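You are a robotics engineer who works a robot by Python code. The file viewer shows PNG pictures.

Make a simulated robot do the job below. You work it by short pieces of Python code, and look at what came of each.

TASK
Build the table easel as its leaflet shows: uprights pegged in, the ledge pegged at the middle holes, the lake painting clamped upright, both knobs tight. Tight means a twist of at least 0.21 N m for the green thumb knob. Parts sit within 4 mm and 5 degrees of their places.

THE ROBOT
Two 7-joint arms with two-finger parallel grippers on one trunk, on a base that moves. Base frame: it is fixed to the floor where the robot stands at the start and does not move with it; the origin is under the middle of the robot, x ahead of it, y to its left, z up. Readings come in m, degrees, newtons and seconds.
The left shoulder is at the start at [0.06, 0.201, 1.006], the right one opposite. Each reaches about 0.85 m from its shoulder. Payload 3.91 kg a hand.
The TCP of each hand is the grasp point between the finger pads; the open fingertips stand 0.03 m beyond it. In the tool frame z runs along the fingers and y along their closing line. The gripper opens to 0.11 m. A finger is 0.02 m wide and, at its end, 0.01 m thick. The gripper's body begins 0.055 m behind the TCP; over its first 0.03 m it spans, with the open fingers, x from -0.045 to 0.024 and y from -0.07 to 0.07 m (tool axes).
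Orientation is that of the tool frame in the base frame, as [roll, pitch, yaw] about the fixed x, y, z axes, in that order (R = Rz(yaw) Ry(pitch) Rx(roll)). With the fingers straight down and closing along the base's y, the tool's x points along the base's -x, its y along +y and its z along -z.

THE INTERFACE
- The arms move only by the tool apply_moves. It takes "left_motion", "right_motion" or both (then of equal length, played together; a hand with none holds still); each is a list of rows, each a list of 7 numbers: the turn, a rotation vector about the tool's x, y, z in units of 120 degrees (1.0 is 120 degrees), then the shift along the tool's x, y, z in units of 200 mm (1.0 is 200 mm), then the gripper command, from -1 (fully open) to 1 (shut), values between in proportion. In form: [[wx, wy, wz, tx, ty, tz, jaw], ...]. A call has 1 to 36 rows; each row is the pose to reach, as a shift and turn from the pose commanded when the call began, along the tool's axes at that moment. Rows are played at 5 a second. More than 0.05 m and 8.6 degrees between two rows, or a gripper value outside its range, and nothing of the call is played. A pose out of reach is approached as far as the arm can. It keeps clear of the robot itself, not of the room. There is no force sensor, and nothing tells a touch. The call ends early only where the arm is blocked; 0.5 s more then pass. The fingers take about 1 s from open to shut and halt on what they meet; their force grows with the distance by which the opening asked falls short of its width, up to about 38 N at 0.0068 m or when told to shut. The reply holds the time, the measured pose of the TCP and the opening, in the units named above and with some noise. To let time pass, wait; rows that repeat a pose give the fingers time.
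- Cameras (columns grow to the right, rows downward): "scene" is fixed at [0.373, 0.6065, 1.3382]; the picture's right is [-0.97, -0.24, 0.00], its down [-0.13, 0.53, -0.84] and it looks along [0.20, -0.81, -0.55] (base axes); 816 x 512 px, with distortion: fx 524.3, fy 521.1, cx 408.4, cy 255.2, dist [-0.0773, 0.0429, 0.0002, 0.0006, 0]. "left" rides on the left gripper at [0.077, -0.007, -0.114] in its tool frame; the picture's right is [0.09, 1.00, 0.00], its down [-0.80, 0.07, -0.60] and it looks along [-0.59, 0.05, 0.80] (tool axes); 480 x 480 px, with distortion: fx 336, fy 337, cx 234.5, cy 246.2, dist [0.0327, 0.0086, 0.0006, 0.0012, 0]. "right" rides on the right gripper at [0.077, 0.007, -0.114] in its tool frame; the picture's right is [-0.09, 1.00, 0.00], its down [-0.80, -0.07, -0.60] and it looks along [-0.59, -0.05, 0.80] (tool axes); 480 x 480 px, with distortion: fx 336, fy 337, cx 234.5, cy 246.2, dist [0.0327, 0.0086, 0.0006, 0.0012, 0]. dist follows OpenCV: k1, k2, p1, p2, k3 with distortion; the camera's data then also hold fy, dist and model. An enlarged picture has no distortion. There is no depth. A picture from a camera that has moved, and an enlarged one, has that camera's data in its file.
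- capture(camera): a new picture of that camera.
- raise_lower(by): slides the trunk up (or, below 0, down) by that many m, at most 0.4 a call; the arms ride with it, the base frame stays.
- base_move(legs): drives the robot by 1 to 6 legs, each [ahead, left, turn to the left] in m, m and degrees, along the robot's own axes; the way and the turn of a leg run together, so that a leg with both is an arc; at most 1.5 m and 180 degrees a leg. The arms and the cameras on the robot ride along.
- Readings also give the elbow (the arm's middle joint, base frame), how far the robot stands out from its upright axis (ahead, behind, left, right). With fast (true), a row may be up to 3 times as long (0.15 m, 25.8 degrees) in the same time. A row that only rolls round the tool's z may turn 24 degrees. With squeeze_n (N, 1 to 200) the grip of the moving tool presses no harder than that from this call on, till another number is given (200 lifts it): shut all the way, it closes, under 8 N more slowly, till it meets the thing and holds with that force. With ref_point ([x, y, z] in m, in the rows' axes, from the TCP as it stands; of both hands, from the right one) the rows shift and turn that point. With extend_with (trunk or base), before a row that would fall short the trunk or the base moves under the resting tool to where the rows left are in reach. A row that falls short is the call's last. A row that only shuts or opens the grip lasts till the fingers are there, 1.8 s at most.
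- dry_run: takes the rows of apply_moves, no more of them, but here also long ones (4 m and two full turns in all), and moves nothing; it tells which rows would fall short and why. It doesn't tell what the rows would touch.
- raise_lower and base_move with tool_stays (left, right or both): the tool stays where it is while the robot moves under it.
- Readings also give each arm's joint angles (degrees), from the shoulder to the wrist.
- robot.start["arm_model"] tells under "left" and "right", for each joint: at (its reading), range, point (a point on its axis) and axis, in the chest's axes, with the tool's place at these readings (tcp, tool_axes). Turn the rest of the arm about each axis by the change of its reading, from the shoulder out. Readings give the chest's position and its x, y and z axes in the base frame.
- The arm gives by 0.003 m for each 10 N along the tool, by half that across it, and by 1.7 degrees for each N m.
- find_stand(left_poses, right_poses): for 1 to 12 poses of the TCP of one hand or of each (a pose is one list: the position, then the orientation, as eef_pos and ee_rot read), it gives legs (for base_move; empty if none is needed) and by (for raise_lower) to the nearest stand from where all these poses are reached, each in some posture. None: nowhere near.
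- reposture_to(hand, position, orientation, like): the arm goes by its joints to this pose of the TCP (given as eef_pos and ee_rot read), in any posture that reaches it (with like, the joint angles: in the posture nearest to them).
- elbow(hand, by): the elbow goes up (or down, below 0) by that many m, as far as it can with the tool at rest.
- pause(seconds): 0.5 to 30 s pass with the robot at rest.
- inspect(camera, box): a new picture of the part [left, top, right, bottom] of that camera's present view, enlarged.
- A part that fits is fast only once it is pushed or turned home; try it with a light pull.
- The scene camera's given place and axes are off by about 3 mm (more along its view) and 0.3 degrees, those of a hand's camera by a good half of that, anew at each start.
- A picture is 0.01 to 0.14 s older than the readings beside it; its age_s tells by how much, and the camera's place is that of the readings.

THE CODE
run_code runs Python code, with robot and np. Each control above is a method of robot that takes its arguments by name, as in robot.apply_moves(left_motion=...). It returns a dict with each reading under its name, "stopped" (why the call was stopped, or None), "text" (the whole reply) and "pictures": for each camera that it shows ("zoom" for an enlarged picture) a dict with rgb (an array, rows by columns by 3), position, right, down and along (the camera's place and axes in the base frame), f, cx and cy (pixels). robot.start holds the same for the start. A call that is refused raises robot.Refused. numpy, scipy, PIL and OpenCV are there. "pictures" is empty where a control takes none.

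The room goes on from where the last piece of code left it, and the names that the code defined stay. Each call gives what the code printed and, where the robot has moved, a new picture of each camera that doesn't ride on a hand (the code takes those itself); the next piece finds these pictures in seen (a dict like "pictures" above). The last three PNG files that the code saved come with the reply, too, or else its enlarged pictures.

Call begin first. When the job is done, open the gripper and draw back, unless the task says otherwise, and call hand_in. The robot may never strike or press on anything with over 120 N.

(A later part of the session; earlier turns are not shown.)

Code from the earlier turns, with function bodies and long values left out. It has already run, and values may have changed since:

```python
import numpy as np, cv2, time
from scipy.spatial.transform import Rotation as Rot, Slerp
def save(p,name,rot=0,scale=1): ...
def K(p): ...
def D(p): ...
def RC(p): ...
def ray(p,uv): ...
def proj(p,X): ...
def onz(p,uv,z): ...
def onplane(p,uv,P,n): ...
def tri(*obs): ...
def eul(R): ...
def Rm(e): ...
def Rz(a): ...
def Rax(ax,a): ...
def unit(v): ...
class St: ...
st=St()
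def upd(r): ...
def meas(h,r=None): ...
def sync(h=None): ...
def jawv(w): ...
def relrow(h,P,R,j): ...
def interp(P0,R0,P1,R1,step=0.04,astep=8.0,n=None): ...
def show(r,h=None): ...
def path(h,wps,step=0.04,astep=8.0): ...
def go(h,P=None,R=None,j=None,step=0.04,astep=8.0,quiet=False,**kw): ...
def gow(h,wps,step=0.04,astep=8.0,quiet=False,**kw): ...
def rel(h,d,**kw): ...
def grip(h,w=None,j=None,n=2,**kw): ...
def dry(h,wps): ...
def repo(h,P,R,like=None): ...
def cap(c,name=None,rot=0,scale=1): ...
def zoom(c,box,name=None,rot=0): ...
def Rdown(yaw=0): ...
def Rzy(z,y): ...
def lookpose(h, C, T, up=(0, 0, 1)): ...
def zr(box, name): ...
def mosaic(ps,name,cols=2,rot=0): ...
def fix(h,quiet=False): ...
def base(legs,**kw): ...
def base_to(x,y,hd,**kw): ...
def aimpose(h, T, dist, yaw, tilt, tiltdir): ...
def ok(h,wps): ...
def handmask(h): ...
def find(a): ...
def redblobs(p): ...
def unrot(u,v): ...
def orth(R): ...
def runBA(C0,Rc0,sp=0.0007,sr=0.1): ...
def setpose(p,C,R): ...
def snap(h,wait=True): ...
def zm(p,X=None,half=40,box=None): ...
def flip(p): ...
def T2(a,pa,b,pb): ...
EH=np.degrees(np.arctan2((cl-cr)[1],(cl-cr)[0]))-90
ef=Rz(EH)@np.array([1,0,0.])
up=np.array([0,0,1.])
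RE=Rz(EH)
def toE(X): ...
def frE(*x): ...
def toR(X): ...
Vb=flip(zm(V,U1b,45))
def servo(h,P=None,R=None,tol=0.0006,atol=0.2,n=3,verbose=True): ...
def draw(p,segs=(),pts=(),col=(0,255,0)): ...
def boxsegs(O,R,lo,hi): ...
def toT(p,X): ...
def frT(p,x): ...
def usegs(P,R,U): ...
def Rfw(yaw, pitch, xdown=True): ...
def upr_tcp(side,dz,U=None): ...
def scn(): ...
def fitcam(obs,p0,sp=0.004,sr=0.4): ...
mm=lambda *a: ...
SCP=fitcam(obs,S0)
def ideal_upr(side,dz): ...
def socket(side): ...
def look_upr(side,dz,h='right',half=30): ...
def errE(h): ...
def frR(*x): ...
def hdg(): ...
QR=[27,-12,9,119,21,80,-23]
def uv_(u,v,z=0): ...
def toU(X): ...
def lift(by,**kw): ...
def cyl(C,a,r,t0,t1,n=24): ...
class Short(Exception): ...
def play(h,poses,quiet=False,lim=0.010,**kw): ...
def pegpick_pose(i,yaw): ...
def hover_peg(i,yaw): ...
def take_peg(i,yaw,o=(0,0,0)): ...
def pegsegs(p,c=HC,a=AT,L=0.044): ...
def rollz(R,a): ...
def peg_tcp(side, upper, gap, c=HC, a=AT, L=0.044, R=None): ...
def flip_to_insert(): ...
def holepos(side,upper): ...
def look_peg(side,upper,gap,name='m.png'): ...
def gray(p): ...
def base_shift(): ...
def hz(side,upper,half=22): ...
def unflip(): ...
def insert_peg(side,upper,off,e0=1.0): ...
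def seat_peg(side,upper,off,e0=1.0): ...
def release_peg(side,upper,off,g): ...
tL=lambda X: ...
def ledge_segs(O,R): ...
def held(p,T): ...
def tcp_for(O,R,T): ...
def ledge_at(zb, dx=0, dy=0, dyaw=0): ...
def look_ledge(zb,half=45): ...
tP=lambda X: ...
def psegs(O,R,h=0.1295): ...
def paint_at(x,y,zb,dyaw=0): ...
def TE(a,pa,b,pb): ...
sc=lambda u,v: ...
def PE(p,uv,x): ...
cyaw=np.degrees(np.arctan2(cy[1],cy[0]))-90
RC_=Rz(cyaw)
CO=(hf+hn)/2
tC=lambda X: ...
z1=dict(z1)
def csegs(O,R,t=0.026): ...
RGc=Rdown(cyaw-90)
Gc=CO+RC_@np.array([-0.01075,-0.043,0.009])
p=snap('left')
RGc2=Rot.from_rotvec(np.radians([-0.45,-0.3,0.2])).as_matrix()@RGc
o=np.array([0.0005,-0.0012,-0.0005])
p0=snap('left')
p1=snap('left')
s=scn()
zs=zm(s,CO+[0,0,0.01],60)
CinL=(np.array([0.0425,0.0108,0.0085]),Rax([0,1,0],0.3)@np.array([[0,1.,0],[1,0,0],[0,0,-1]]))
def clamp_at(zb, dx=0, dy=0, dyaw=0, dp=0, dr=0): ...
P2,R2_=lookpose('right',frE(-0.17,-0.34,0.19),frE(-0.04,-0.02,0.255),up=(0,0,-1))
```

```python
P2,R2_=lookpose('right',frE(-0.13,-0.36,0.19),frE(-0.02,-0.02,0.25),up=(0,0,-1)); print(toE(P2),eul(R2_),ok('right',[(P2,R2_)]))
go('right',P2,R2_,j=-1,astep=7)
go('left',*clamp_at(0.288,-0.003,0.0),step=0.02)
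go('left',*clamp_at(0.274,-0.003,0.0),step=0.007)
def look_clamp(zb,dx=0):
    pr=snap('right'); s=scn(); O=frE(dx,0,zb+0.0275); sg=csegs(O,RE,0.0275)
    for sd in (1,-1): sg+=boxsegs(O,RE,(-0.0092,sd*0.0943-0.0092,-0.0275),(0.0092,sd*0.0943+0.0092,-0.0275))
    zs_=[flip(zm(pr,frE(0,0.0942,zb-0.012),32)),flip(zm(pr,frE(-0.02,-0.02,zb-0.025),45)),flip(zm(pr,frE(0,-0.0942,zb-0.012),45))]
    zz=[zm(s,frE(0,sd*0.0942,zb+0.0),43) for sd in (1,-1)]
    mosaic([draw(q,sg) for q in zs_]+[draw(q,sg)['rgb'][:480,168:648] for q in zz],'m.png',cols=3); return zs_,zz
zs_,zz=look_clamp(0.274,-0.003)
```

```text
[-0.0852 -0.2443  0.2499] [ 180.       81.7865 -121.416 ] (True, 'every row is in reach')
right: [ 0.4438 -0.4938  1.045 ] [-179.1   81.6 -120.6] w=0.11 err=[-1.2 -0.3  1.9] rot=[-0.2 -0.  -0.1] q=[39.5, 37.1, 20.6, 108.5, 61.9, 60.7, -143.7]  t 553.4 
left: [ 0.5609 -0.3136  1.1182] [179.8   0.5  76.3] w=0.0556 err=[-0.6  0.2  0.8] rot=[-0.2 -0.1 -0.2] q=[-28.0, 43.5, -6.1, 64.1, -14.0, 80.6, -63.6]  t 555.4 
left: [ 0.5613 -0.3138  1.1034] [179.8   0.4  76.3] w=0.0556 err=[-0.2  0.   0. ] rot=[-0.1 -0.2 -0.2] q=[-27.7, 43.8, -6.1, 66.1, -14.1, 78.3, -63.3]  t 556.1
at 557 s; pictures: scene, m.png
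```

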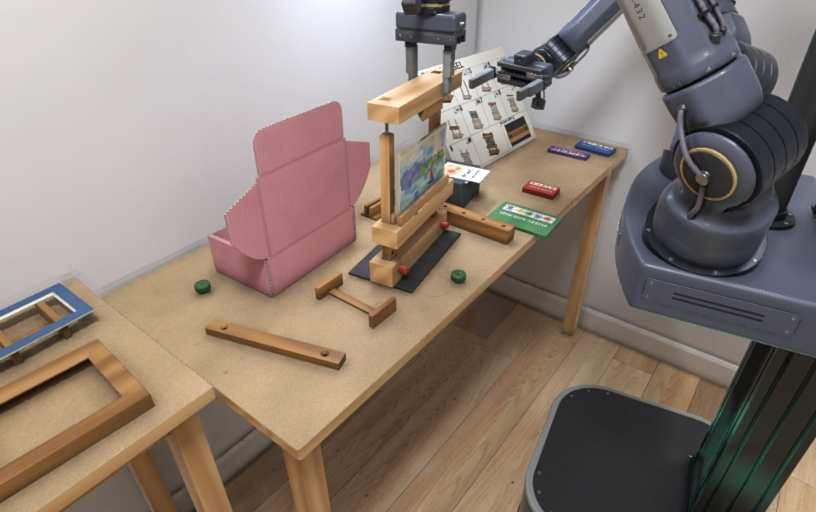

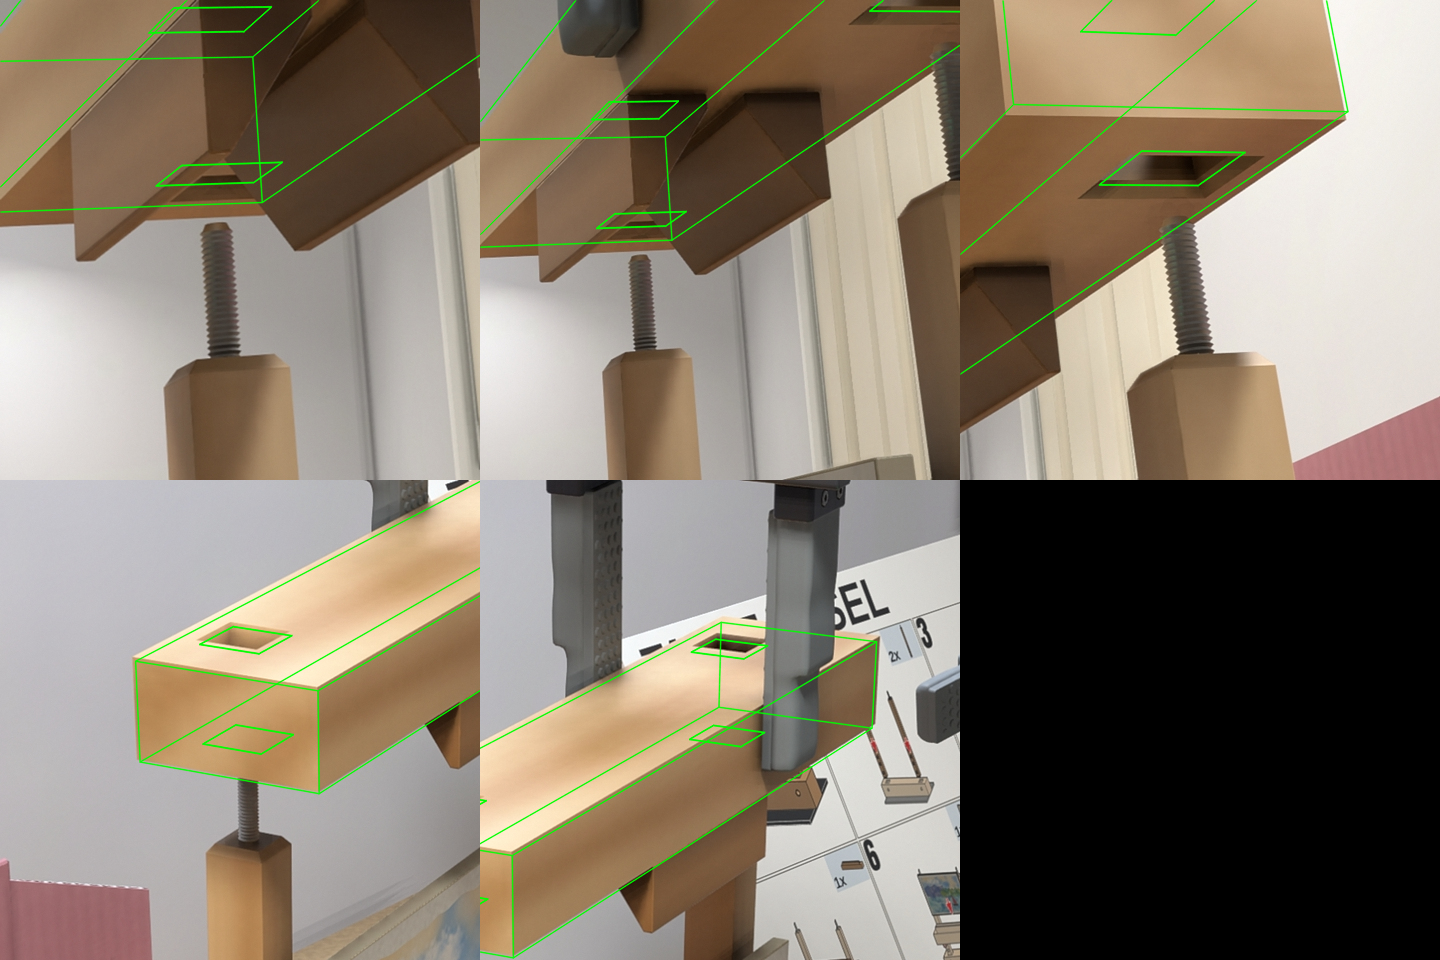

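```python
for zb in (0.26,0.248,0.238,0.228,0.216,0.210):
    go('left',*clamp_at(zb,-0.0028,0.0),step=0.004,quiet=True); e=errE('left'); print(zb,e,base_shift()[0])
    if e[0][2]>3 or np.abs(e[1]).max()>1.2: print('HALT'); break
zs_,zz=look_clamp(zb,-0.0028)
```

```text
0.26 (array([-1.7, -0.3,  1.2]), array([-0.2, -0.2, -0.2])) (array([ 0., -0.]), 0.98)
0.248 (array([-1.5, -0.3, -0.4]), array([-0.2, -0.3, -0.2])) (array([ 0., -0.]), 0.98)
0.238 (array([-0.6,  0. ,  0.8]), array([-0.1, -0.1, -0.1])) (array([ 0., -0.]), 0.98)
0.228 (array([ 0. , -0.2,  0.1]), array([-0.2,  0. , -0.2])) (array([ 0., -0.]), 0.98)
0.216 (array([-0.2, -0.6, -0.1]), array([-0.1,  0. , -0.2])) (array([ 0., -0.]), 0.98)
0.21 (array([0.6, 0.6, 0.9]), array([-0.2,  0. , -0.2])) (array([ 0., -0.]), 0.98)
at 563 s; pictures: scene, m.png
```

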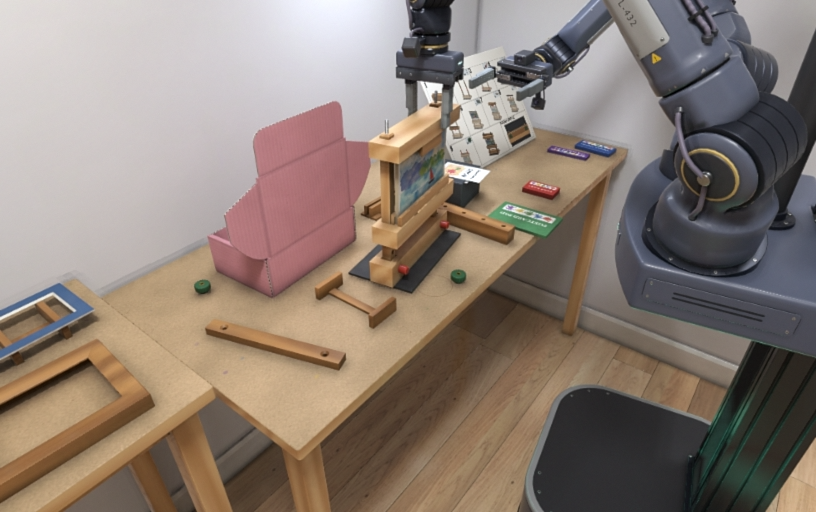

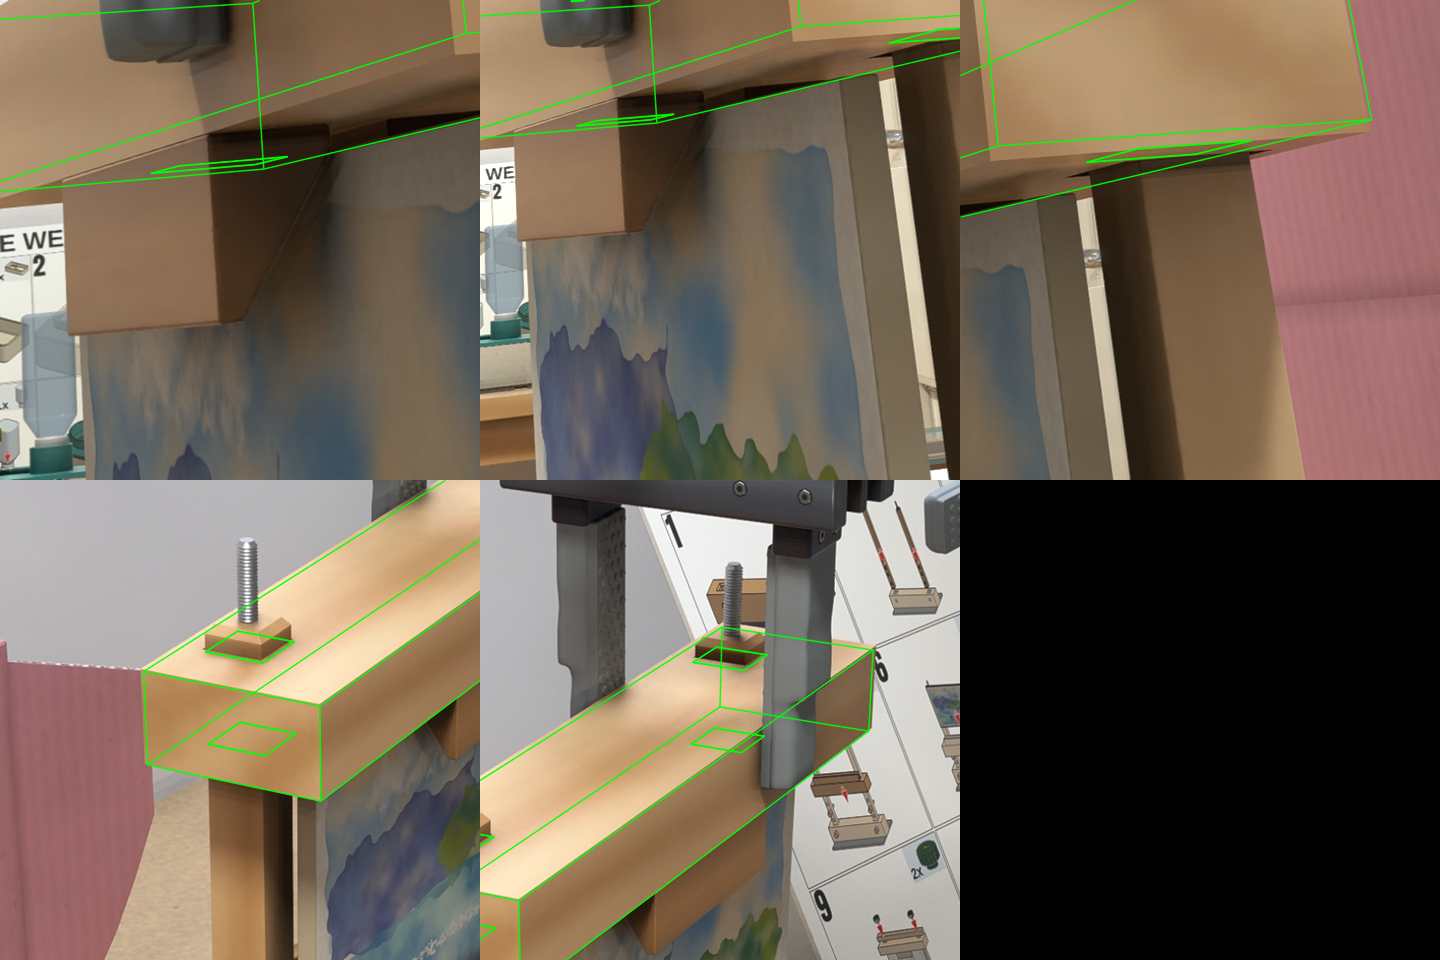

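```python
pr=snap('right'); ims=[]
for zb in (0.2075,0.2055,0.2040):
    go('left',*clamp_at(zb,-0.0028,0.0),step=0.002,quiet=True); e=errE('left'); print(zb,e,base_shift()[0])
    ims.append(flip(zm(pr,frE(-0.022,-0.09,0.2),35)))
    if e[0][2]>2.5 or np.abs(e[1]).max()>1.2: print('HALT'); break
mosaic(ims,'m.png',cols=3)
```

```text
0.2075 (array([-0.9,  1.1,  0.7]), array([-0.2, -0.1, -0. ])) (array([ 0., -0.]), 0.98)
0.2055 (array([-0.5,  0.1,  2.1]), array([-0.1, -0.1, -0.1])) (array([ 0., -0.]), 0.98)
0.204 (array([-0.4, -0.1,  3.5]), array([-0.1, -0.1, -0.1])) (array([ 0., -0.]), 0.98)
HALT
at 565 s; pictures: scene, m.png
```

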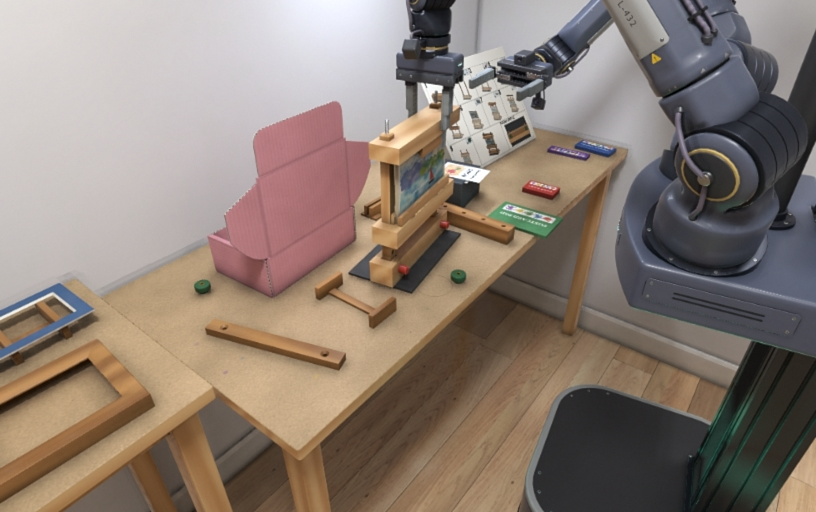

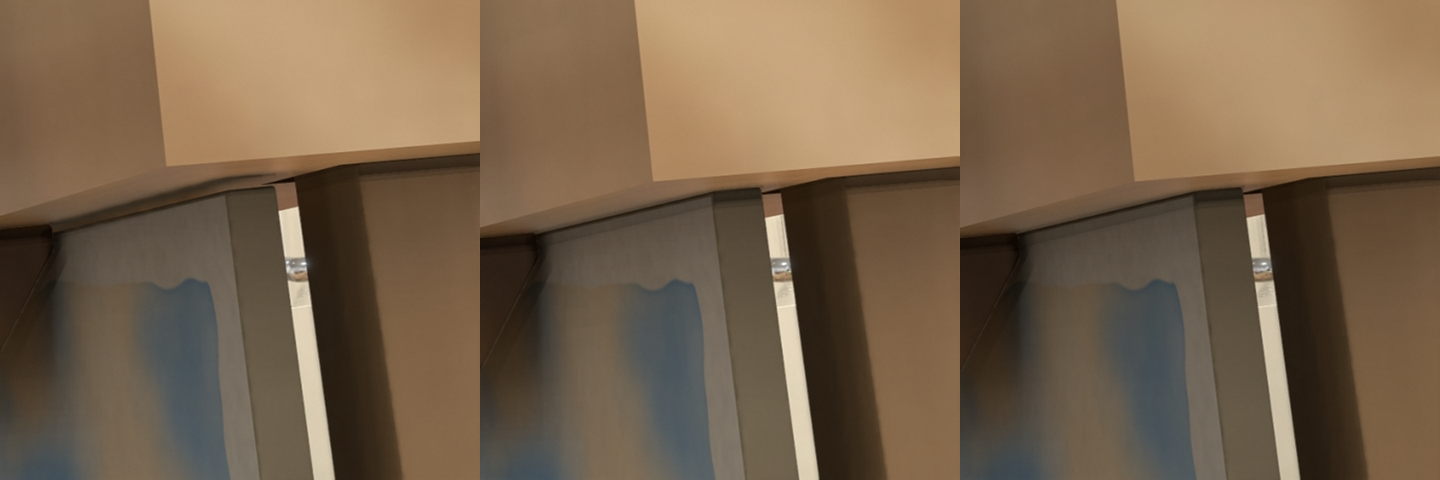

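```python
go('left',*clamp_at(0.206,-0.0028,0.0),step=0.002,quiet=True)
grip('left',w=0.078,n=3)
rel('left',up*0.07,step=0.015)
s=scn(); save(zm(s,frE(0,0.03,0.15),90),'z.png')
sync()
go('left',frR(0.33,0.22,1.12),Rdown(EH))
go('right',frR(0.33,-0.30,1.12),Rdown(EH+20),astep=7)
repo('right',frR(0.28,-0.32,1.14),Rdown(EH),like=QR)
base_to(0.13,-0.04,EH)
BC=np.array([0.74,0.0465,0.753]); bd=Rz(-6)@np.array([1.,0,0])
P,R=lookpose('left',(0.60,0.10,1.07),BC,up=-bd); print(P,eul(R),ok('left',[(P,R)]))
go('left',P,R,j=-1)
p=snap('left'); Bf=flip(p); Ba=flip(zm(p,BC+bd*0.10,40)); Bb=flip(zm(p,BC-bd*0.10,50))
mosaic([Ba,Bb,Bf],'m.png',cols=3)
```

```text
left: [ 0.5615 -0.3132  1.0359] [180.    0.3  76.4] w=0.0777 err=[-0.2  0.7  0.5] rot=[-0.  -0.  -0.1] q=[-25.7, 47.3, -6.2, 72.6, -14.9, 68.2, -62.3]  t 567.2 
left: [ 0.5622 -0.3157  1.1049] [180.    0.3  76.4] w=0.0777 err=[ 0.5 -1.8 -0.5] rot=[-0.  -0.  -0.1] q=[-28.3, 44.3, -7.1, 65.2, -13.5, 78.8, -63.6]  t 569.4 
left: [ 0.3931 -0.0875  1.1209] [-179.9    0.3  166.3] w=0.0777 err=[-1.8  2.8  0.9] rot=[-0.2 -0.3 -0.2] q=[-37.5, -3.1, -24.6, 115.9, -21.9, 72.5, 20.6]  t 572.7 
right: [ 0.2725 -0.598   1.12  ] [ 180.    -0.2 -173.5] w=0.11 err=[ 0.7 -2.5  0. ] rot=[-0.   0.2 -0. ] q=[24.7, -5.0, 19.4, 112.5, -19.4, 71.4, -19.2]  t 576.1 
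right: [ 0.2186 -0.6015  1.1401] [179.9  -0.2 166.7] w=0.11 err=[0.2 1.6 0.1] rot=[0.1 0.2 0.2] q=[52.4, -18.9, 33.6, 115.8, -8.8, 73.6, -17.8]  t 577.6 
[0.132, -0.0423, -13.8] [0.375, 0.287, 0.397, 0.389] None
left: [0.5006 0.0935 1.1206] [-179.9    0.3  166.2] w=0.0777 err=[0. 0. 0.] rot=[0. 0. 0.] q=[-37.5, -3.0, -24.5, 115.7, -21.8, 72.7, 20.5] right: [ 0.3279 -0.4207  1.1408] [179.9  -0.2 166.6] w=0.11 err=[0. 0. 0.] rot=[0. 0. 0.] q=[52.3, -18.8, 33.6, 115.8, -8.9, 73.6, -17.8]  t 579.6 
[0.6886 0.085  0.9656] [-173.0158    6.6015  174.8069] (True, 'every row is in reach')
left: [0.6893 0.0857 0.9672] [-173.2    6.5  174.9] w=0.1094 err=[0.7 0.7 1.6] rot=[0.2 0.1 0.1] q=[-10.5, 35.0, -24.3, 95.9, 1.3, 41.8, -2.6]  t 581.5
at 582 s; pictures: scene, z.png, m.png
```

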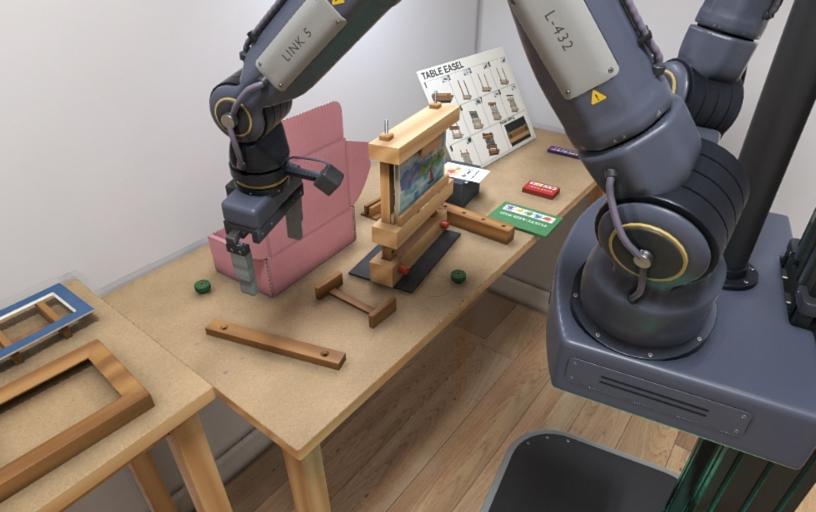

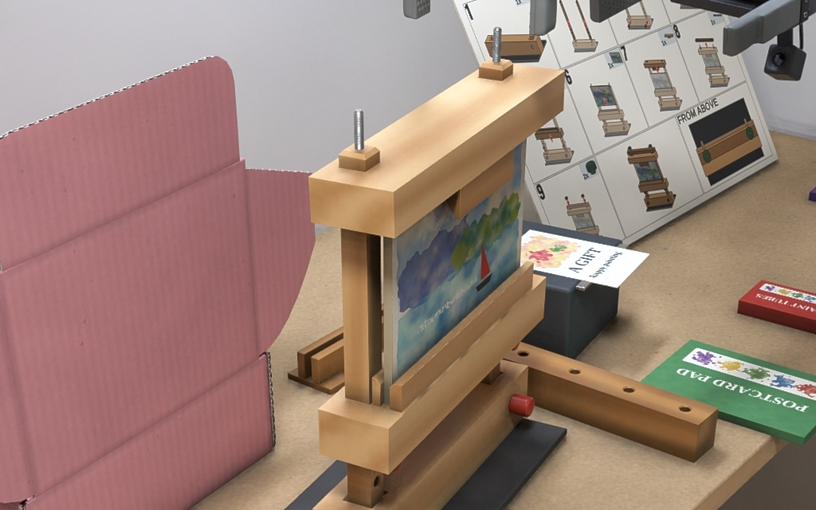

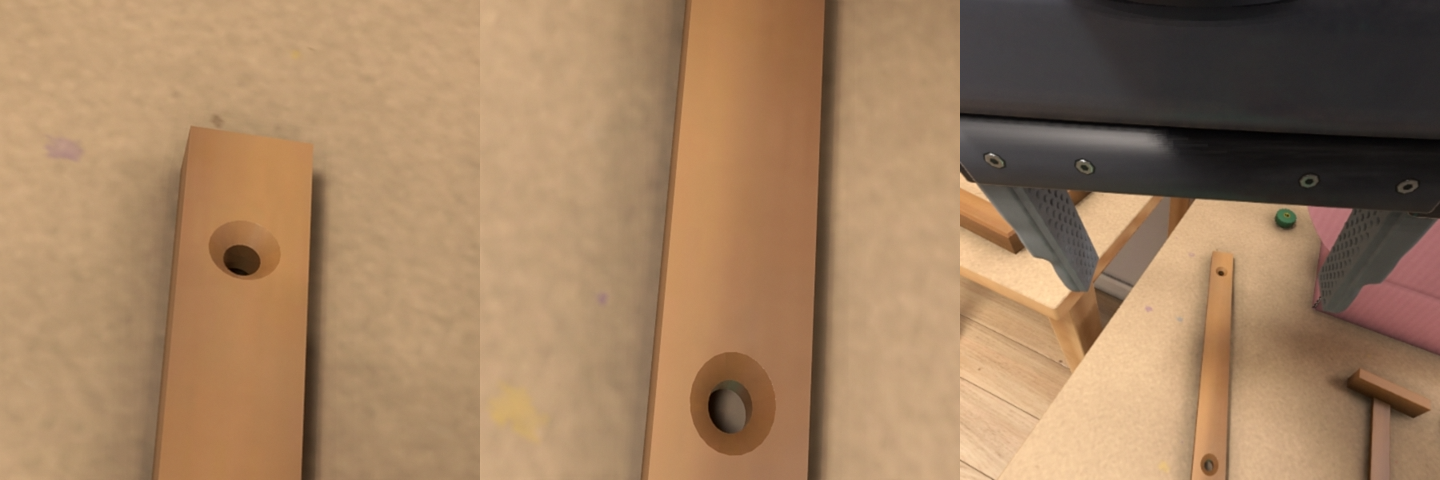

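```python
setpose(z1,*SCP)
for a in [(Ba,(244.5,250),z1,(238.5,205)),(Bb,(253,403.5),z1,(505.5,273)),(Ba,(191,126),z1,(188,207)),(Ba,(313,145),z1,(212,182))]: print(T2(*a))
zb_=0.7535
bf_=onz(Ba,(244.5,250),zb_); bn_=onz(Bb,(253,403.5),zb_); print(bf_,bn_,np.linalg.norm(bf_-bn_))
print(T2(Ba,(191,126),Vb,(266,447)))
by=unit(bn_-bf_); byaw=np.degrees(np.arctan2(by[1],by[0]))-90; RB=Rz(byaw); BO=(bf_+bn_)/2; print(byaw,BO)
tB=lambda X: np.round((X-BO)@RB*1000,1)
print([tB(onz(Ba,u,zb_)) for u in [(191,126),(313,145),(209,246),(280,254)]],[tB(onz(Bb,u,zb_)) for u in [(169,470),(328,470),(211,403),(296,403)]],tB(onz(Ba,(180,178),0.74)))
print('rest',tB(onz(Bf,(388,383),0.74)),'pink',tB(onz(Bf,(353,307),0.74)))
```

```text
(array([0.8363, 0.0359, 0.7542]), np.float64(1.7947526956741862e-05))
(array([0.6465, 0.0545, 0.7556]), np.float64(0.0007826582603018341))
(array([0.8666, 0.0459, 0.7548]), np.float64(0.00021359318318787165))
(array([0.8647, 0.0201, 0.7545]), np.float64(0.0002542933966045459))
[0.8369 0.0358 0.7535] [0.6476 0.0545 0.7535] 0.19019316397863947
(array([0.8639, 0.0461, 0.7578]), np.float64(0.0003932465925046049))
84.35714540949758 [0.7422 0.0451 0.7535]
[array([  12.9, -125.1,   -0. ]), array([ -13. , -124.8,   -0. ]), array([  7.1, -94.8,  -0. ]), array([ -7.2, -95.4,  -0. ])] [array([ 13. , 105.6,  -0. ]), array([-13. , 102.9,  -0. ]), array([ 7. , 95.8, -0. ]), array([-7.2, 94.3, -0. ])] [  13.1 -121.7  -13.5]
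rest [-137.8   10.7  -13.5] pink [-113.9  -72.3  -13.5]
at 582 s; pictures: none, as the robot has not moved
```

```python
zb_=0.756; bf_=onz(Ba,(244.5,250),zb_); bn_=onz(Bb,(253,403.5),zb_); BO=(bf_+bn_)/2; print(BO,np.linalg.norm(bf_-bn_))
def bsegs(O,R,t=0.016):
    s=boxsegs(O,R,(-0.0129,-0.124,-t),(0.0129,0.124,0))
    for sd in (1,-1): s+=cyl(O+R@np.array([0,sd*0.0942,0]),R[:,2],0.007,0,0)
    return s
RGb=Rdown(byaw-90); Gb=BO.copy(); Gb[2]=0.7725
sync('left')
go('left',Gb+[0,0,0.10],RGb,j=jawv(0.045)); go('left',Gb+[0,0,0.03],RGb,step=0.02)
p=snap('left'); e=p['tcp'][0]-st.cmd['left'][0]; er=Rot.from_matrix(p['tcp'][1]@RGb.T); print(e,np.degrees(er.as_rotvec()))
im0=draw(flip(p),bsegs(BO,RB))
RGb2=er.inv().as_matrix()@RGb
go('left',Gb-e*0.7,RGb2,step=0.008)
grip('left',j=1,n=3,squeeze_n=40)
p0=snap('left'); BinL=(toT(p0,BO),p0['tcp'][1].T@RB); print(BinL)
rel('left',[0,0,0.02],step=0.007); rel('left',[0,0,0.10],step=0.025)
p1=snap('left')
mosaic([im0,draw(flip(p0),bsegs(*held(p0,BinL))),draw(flip(p1),bsegs(*held(p1,BinL)))],'m.png',cols=3)
```

```text
[0.7411 0.0455 0.756 ] 0.18871078727891183
left: [0.7403 0.0461 0.8706] [180.    0.  174.1] w=0.0453 err=[-0.8  0.6 -1.9] rot=[ 0.  -0.  -0.3] q=[-9.9, 57.9, -24.5, 76.4, 0.7, 46.7, 3.8]  t 583.3 
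left: [0.741  0.0443 0.7999] [180.    0.  174.1] w=0.0453 err=[-0.1 -1.2 -2.6] rot=[ 0.  -0.  -0.3] q=[-6.3, 66.3, -23.0, 73.7, 1.4, 40.4, 3.5]  t 584.5 
[-0.0007 -0.0016 -0.0022] [-0.0182 -0.106  -0.331 ]
left: [0.7408 0.0448 0.7728] [180.    0.  174.6] w=0.0453 err=[-0.8 -1.9 -1.2] rot=[-0.  -0.1 -0.1] q=[-4.7, 69.9, -22.5, 71.9, 1.7, 38.5, 3.7]  t 586.2 
left: [0.7409 0.0444 0.7732] [179.9  -0.1 174.6] w=0.025 err=[-0.7 -2.3 -0.8] rot=[ 0.1 -0.  -0.1] q=[-4.8, 69.9, -22.6, 71.7, 1.7, 38.7, 3.8]  t 587.3 
(array([0.0004, 0.0009, 0.0175]), array([[-0.0031,  1.    ,  0.0013],
       [ 1.    ,  0.0031,  0.001 ],
       [ 0.001 ,  0.0013, -1.    ]]))
left: [0.7428 0.0446 0.794 ] [179.9  -0.1 174.6] w=0.025 err=[ 1.2 -2.1 -0. ] rot=[ 0.1 -0.  -0.1] q=[-5.7, 67.4, -22.8, 72.9, 1.5, 40.3, 3.9]  t 588.9 
left: [0.7408 0.0443 0.8936] [180.   -0.2 174.7] w=0.025 err=[-0.8 -2.4 -0.4] rot=[0.  0.1 0. ] q=[-11.4, 56.0, -25.6, 76.0, 1.2, 49.7, 4.0]  t 590.1
at 591 s; pictures: scene, m.png
```

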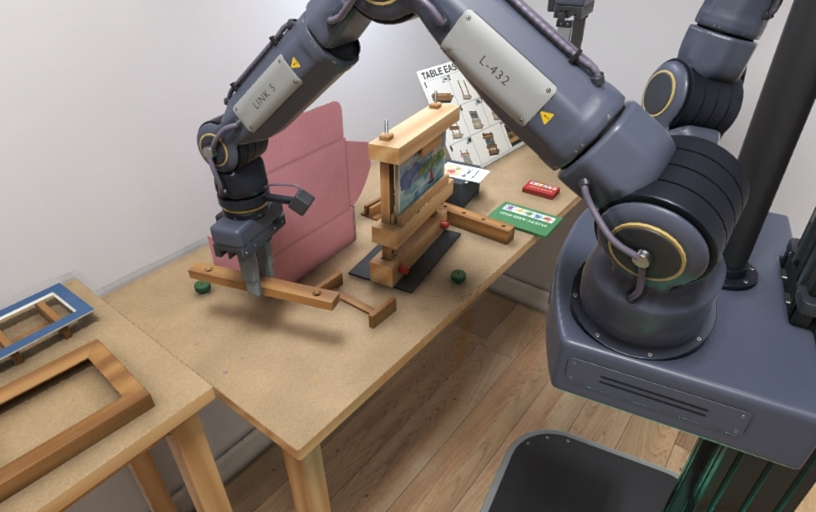

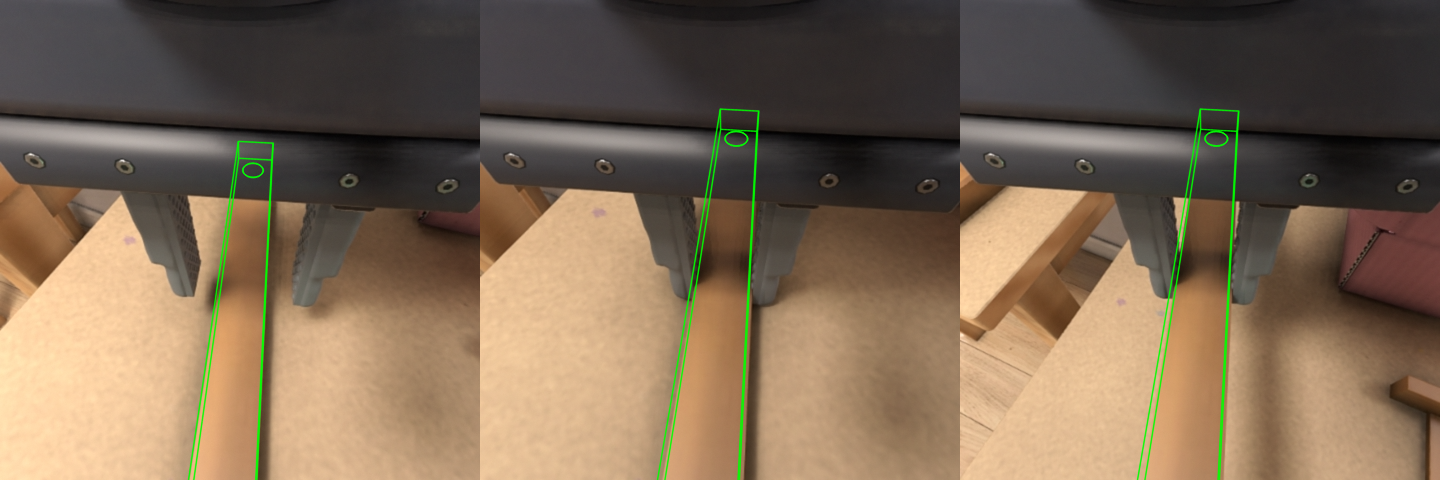

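```python
BinL=(np.array([0.0004,0.0,0.0175]),np.array([[0,1.,0],[1,0,0],[0,0,-1]]))
def bar_at(zb,dx=0,dy=0,dyaw=0,dp=0,dr=0): return tcp_for(frE(dx,dy,zb+0.016),Rz(EH+dyaw)@Rax([0,1,0],dp)@Rax([1,0,0],dr),BinL)
go('left',(0.60,0.08,0.98),RGb2,step=0.03)
go('left',(0.52,0.03,1.12),Rdown(EH-90),step=0.03)
base_to(0.03,-0.19,EH)
go('left',*bar_at(0.29,-0.08),step=0.03)
P2,R2_=lookpose('right',frE(-0.22,-0.29,0.215),frE(-0.0,-0.02,0.265),up=(0,0,-1)); print(toE(P2),eul(R2_),ok('right',[(P2,R2_)]))
go('right',P2,R2_,j=-1,astep=7)
go('left',*bar_at(0.285,-0.003),step=0.02); go('left',*bar_at(0.274,-0.003),step=0.006)
def look_bar(zb,dx=-0.003):
    pr=snap('right'); s=scn(); O=frE(dx,0,zb+0.016); sg=bsegs(O,RE)
    for sd in (1,-1): sg+=cyl(frE(dx,sd*0.0942,zb),up,0.007,0,0)+[(frE(dx,sd*0.0942,0.245),frE(dx,sd*0.0942,zb+0.016))]
    zs_=[flip(zm(pr,frE(0,0.0942,zb-0.004),30)),flip(zm(pr,frE(0,-0.0942,zb-0.004),40))]
    zz=[zm(s,frE(0,sd*0.0942,zb+0.0),30) for sd in (1,-1)]
    mosaic([draw(q,sg) for q in zs_]+[draw(q,sg)['rgb'][:480,168:648] for q in zz],'m.png',cols=2); return zs_,zz
zs_,zz=look_bar(0.274)
```

```text
left: [0.6004 0.0783 0.9774] [180.   -0.1 174.6] w=0.025 err=[ 0.4 -1.7 -2.6] rot=[-0.  -0.  -0.1] q=[-25.4, 29.2, -32.8, 109.4, -6.8, 44.4, 9.3]  t 592.2 
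left: [0.5194 0.0298 1.1191] [-179.9    0.1   76.5] w=0.025 err=[-0.6 -0.2 -0.9] rot=[-0.1  0.1 -0. ] q=[-30.3, 7.0, -11.4, 109.9, -18.4, 70.9, -63.6]  t 595.2 
[0.0258, -0.1952, -13.7] [0.417, 0.287, 0.365, 0.39] None
left: [ 0.418  -0.1217  1.1196] [-179.8    0.    76.4] w=0.025 err=[0. 0. 0.] rot=[0. 0. 0.] q=[-30.2, 7.1, -11.4, 109.8, -18.4, 70.9, -63.7] right: [ 0.2216 -0.5741  1.1411] [179.8  -0.2 166.6] w=0.11 err=[0. 0. 0.] rot=[0. 0. 0.] q=[52.3, -18.8, 33.6, 115.8, -8.8, 73.6, -17.8]  t 597.0 
left: [ 0.5086 -0.2572  1.1175] [-179.8    0.    76.4] w=0.025 err=[1.7 0.3 0.9] rot=[ 0.   0.2 -0.1] q=[-31.8, 33.5, -7.6, 80.6, -14.2, 75.3, -60.0]  t 598.7 
[-0.1355 -0.1973  0.272 ] [ 180.       80.425  -142.6617] (True, 'every row is in reach')
right: [ 0.4088 -0.4374  1.0653] [ 179.2   80.2 -143.7] w=0.11 err=[ 1.7 -1.3  0.2] rot=[-0.   0.3 -0.2] q=[18.3, 21.9, -3.3, 133.9, 99.6, 59.7, -167.0]  t 601.9 
left: [ 0.583  -0.2738  1.1125] [-179.8    0.    76.5] w=0.025 err=[1.2 1.7 0.9] rot=[ 0.   0.2 -0. ] q=[-26.5, 45.0, -7.2, 61.7, -13.5, 81.3, -65.8]  t 603.2 
left: [ 0.5833 -0.2738  1.0991] [-179.8    0.    76.4] w=0.025 err=[ 1.5  1.7 -1.5] rot=[ 0.   0.2 -0.1] q=[-26.2, 45.4, -7.2, 63.0, -13.6, 79.4, -65.6]  t 603.8
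at 604 s; pictures: scene, m.png
```

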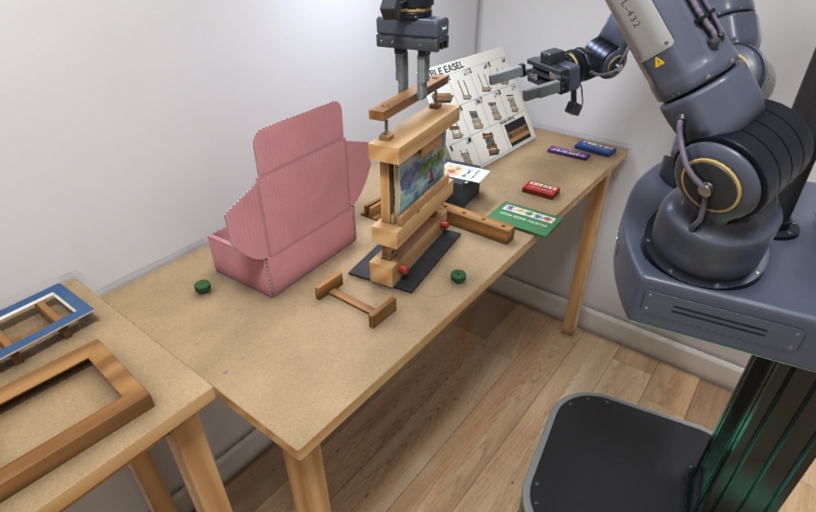

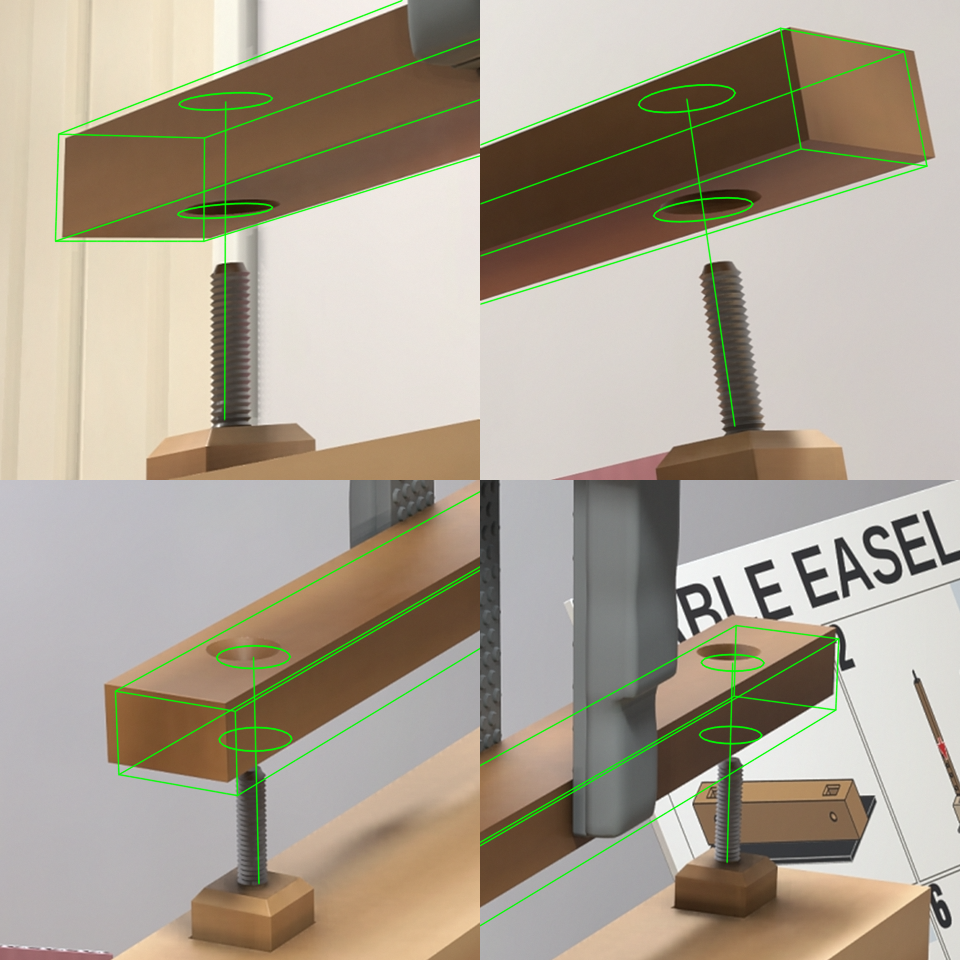

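```python
bx,by_=-0.0039,-0.0006
for zb in (0.266,0.260,0.253,0.248,0.245,0.2435):
    go('left',*bar_at(zb,bx,by_),step=0.003,quiet=True); e=errE('left'); print(zb,e,base_shift()[0])
    if e[0][2]>2.8 or np.abs(e[1]).max()>1.2: print('HALT'); break
zs_,zz=look_bar(zb)
```

```text
0.266 (array([0. , 1.1, 1.2]), array([ 0. ,  0.2, -0. ])) (array([ 0., -0.]), 0.98)
0.26 (array([0. , 1.1, 1.6]), array([ 0. ,  0.1, -0.1])) (array([ 0., -0.]), 0.98)
0.253 (array([-0.2,  0.6,  0.7]), array([ 0. ,  0.2, -0. ])) (array([ 0., -0.]), 0.98)
0.248 (array([ 0.9, -0.4, -0.6]), array([ 0. ,  0.2, -0. ])) (array([ 0., -0.]), 0.98)
0.245 (array([ 0.7, -0.4, -0.1]), array([ 0. ,  0.2, -0. ])) (array([ 0., -0.]), 0.98)
0.2435 (array([ 1.2, -0.6, -0.9]), array([ 0. ,  0.2, -0. ])) (array([ 0., -0.]), 0.98)
at 609 s; pictures: scene, m.png
```

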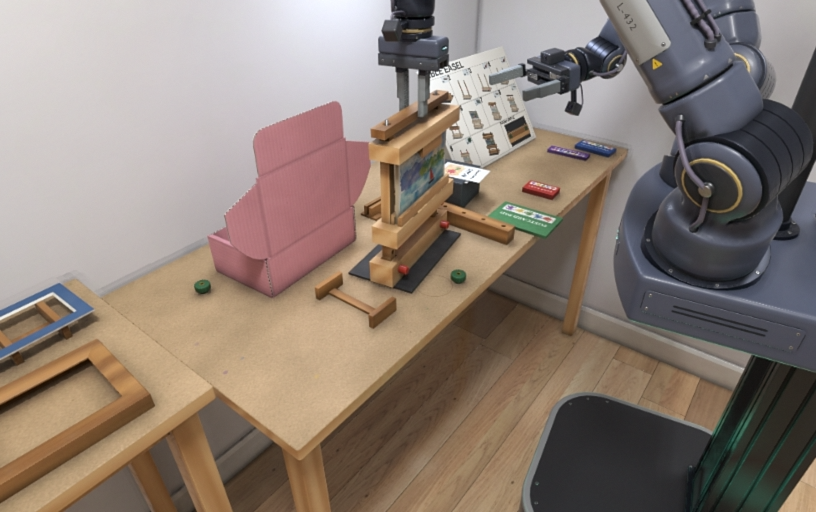

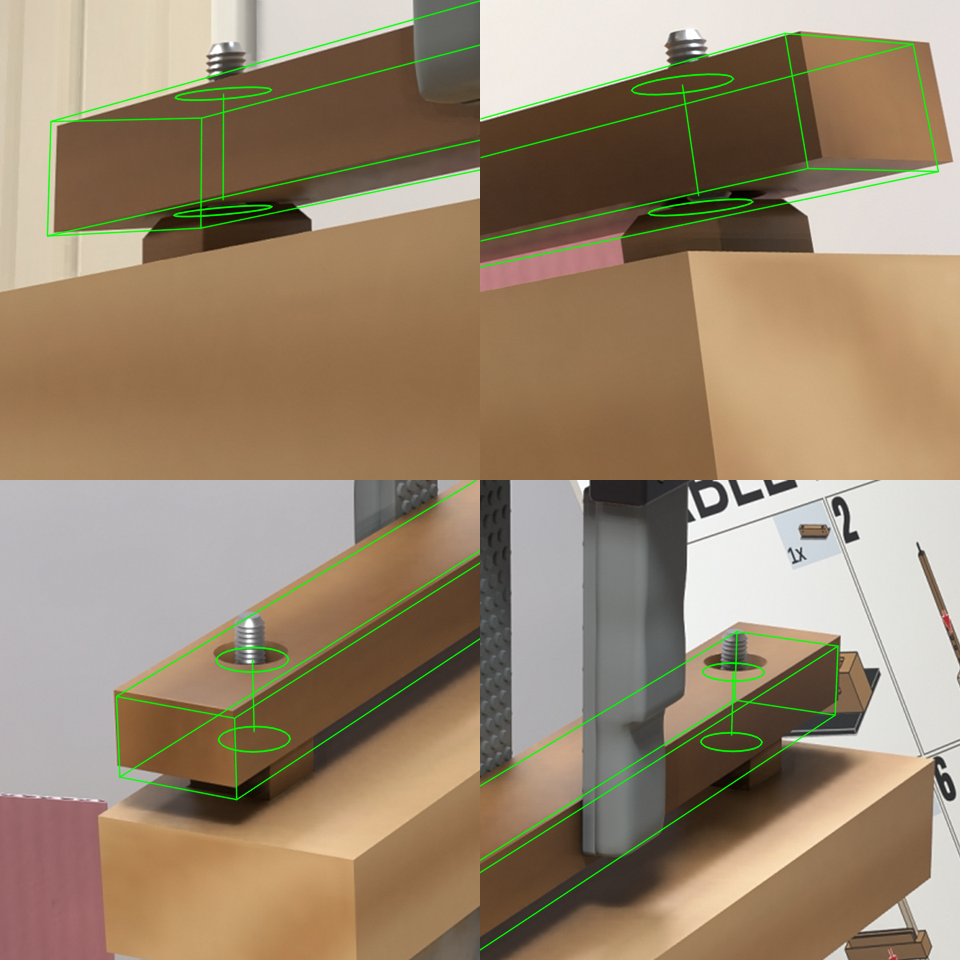

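```python
go('left',*bar_at(0.242,bx,by_),step=0.003,quiet=True); print(errE('left'))
grip('left',w=0.05,n=3)
rel('left',up*0.05,step=0.015)
pr=snap('right'); s=scn()
ST=[flip(zm(pr,frE(0,0.0942,0.26),30)),flip(zm(pr,frE(0,-0.0942,0.26),40))]+[zm(s,frE(0,sd*0.0942,0.26),30) for sd in (1,-1)]
mosaic(ST[:2]+[q['rgb'][:480,168:648] for q in ST[2:]],'m.png')
sync()
go('left',frR(0.33,0.26,1.12),Rdown(EH))
```

```text
(array([ 1.1, -0.6,  0.3]), array([ 0. ,  0.1, -0. ]))
left: [ 0.5814 -0.2763  1.0686] [-179.8   -0.1   76.4] w=0.0498 err=[ 0.6 -0.5 -0. ] rot=[ 0.1  0.2 -0.1] q=[-25.5, 46.7, -7.3, 66.7, -14.0, 74.5, -64.9]  t 610.9 
left: [ 0.581  -0.275   1.1189] [-179.8    0.    76.4] w=0.0498 err=[0.2 0.8 0.3] rot=[ 0.   0.2 -0.1] q=[-26.7, 44.7, -6.8, 61.0, -13.9, 82.3, -65.4]  t 612.2 
left: [ 0.4079 -0.0198  1.1158] [-179.5    0.6  166.8] w=0.0498 err=[ 0.1  0.2 -4.2] rot=[-0.6 -0.5  0.3] q=[-33.0, -5.1, -27.5, 115.4, -23.2, 71.9, 13.9]  t 615.5
at 615 s; pictures: scene, m.png
```

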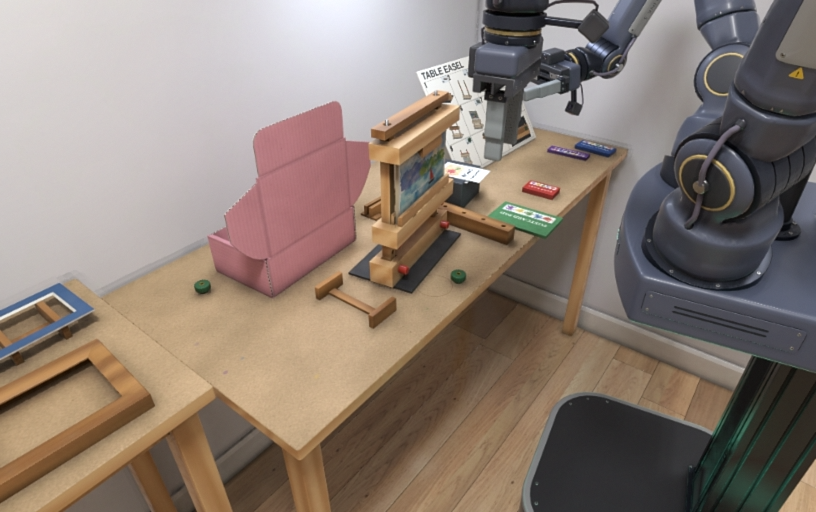

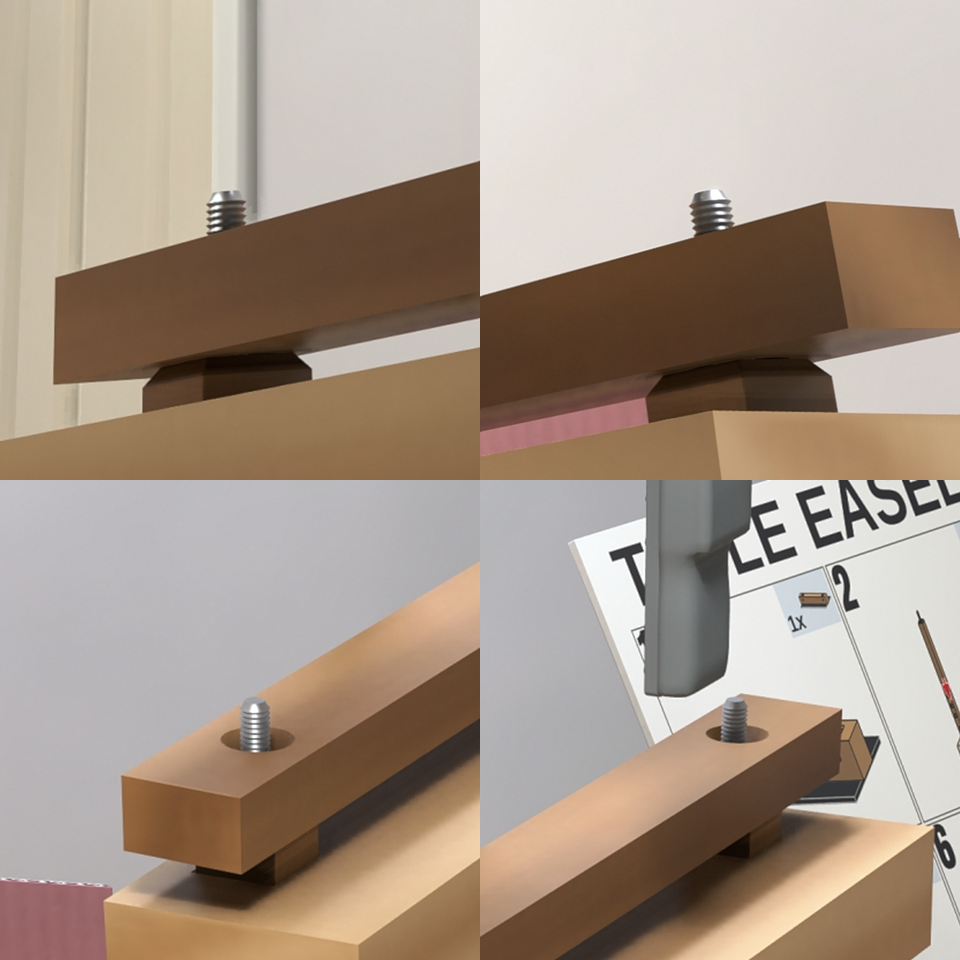

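```python
SLp=T2(ST[0],(226,191),ST[2],sc(254,221)); SRp=T2(ST[1],(228,190),ST[3],sc(255,220)); print(toE(SLp[0]),SLp[1],toE(SRp[0]),SRp[1])
print('bar top',TE(ST[1],(346,202),ST[3],sc(362,229)),TE(ST[0],(56,277),ST[2],sc(241,318)))
K1=np.array([0.4746,-0.2101,0.755])
sync('left')
P,R=lookpose('left',frE(-0.20,0.06,0.23),K1,up=-ef); print(toE(P),eul(R))
go('left',P,R,j=-1); p=snap('left'); Ka=flip(zm(p,K1,40))
P,R=lookpose('left',frE(-0.27,0.27,0.07),K1,up=(0,0,-1)); print(toE(P),eul(R),ok('left',[(P,R)]))
go('left',P,R,astep=7); p=snap('left'); Kb=flip(zm(p,K1,35))
mosaic([Ka,Kb],'m.png')
```

```text
[-0.0026  0.0939  0.2673] 0.0006585549454593572 [-0.0025 -0.0959  0.2672] 0.0006960072893631067
bar top (array([ -15.9, -126.8,  258.8]), np.float64(0.99)) (array([-15.6, 122.3, 259.1]), np.float64(0.75))
[-0.1264  0.0575  0.1136] [-175.3383   -1.6706  166.3758]
left: [ 0.4728 -0.1907  0.9077] [-175.5   -2.1  166.4] w=0.1099 err=[-2.6 -0.4  0.9] rot=[0.3 0.4 0. ] q=[-25.9, 43.7, -19.6, 107.9, -2.7, 35.2, 13.7]  t 617.5 
[-0.1906  0.1582  0.0576] [180.      50.7728 108.9741] (True, 'every row is in reach')
left: [ 0.4348 -0.0765  0.8523] [-179.9   50.2  109.1] w=0.1099 err=[-1.6  1.   1.6] rot=[0.5 0.2 0. ] q=[84.1, 63.3, 53.8, 127.2, -60.7, 13.2, -52.9]  t 620.7
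at 621 s; pictures: scene, m.png
```

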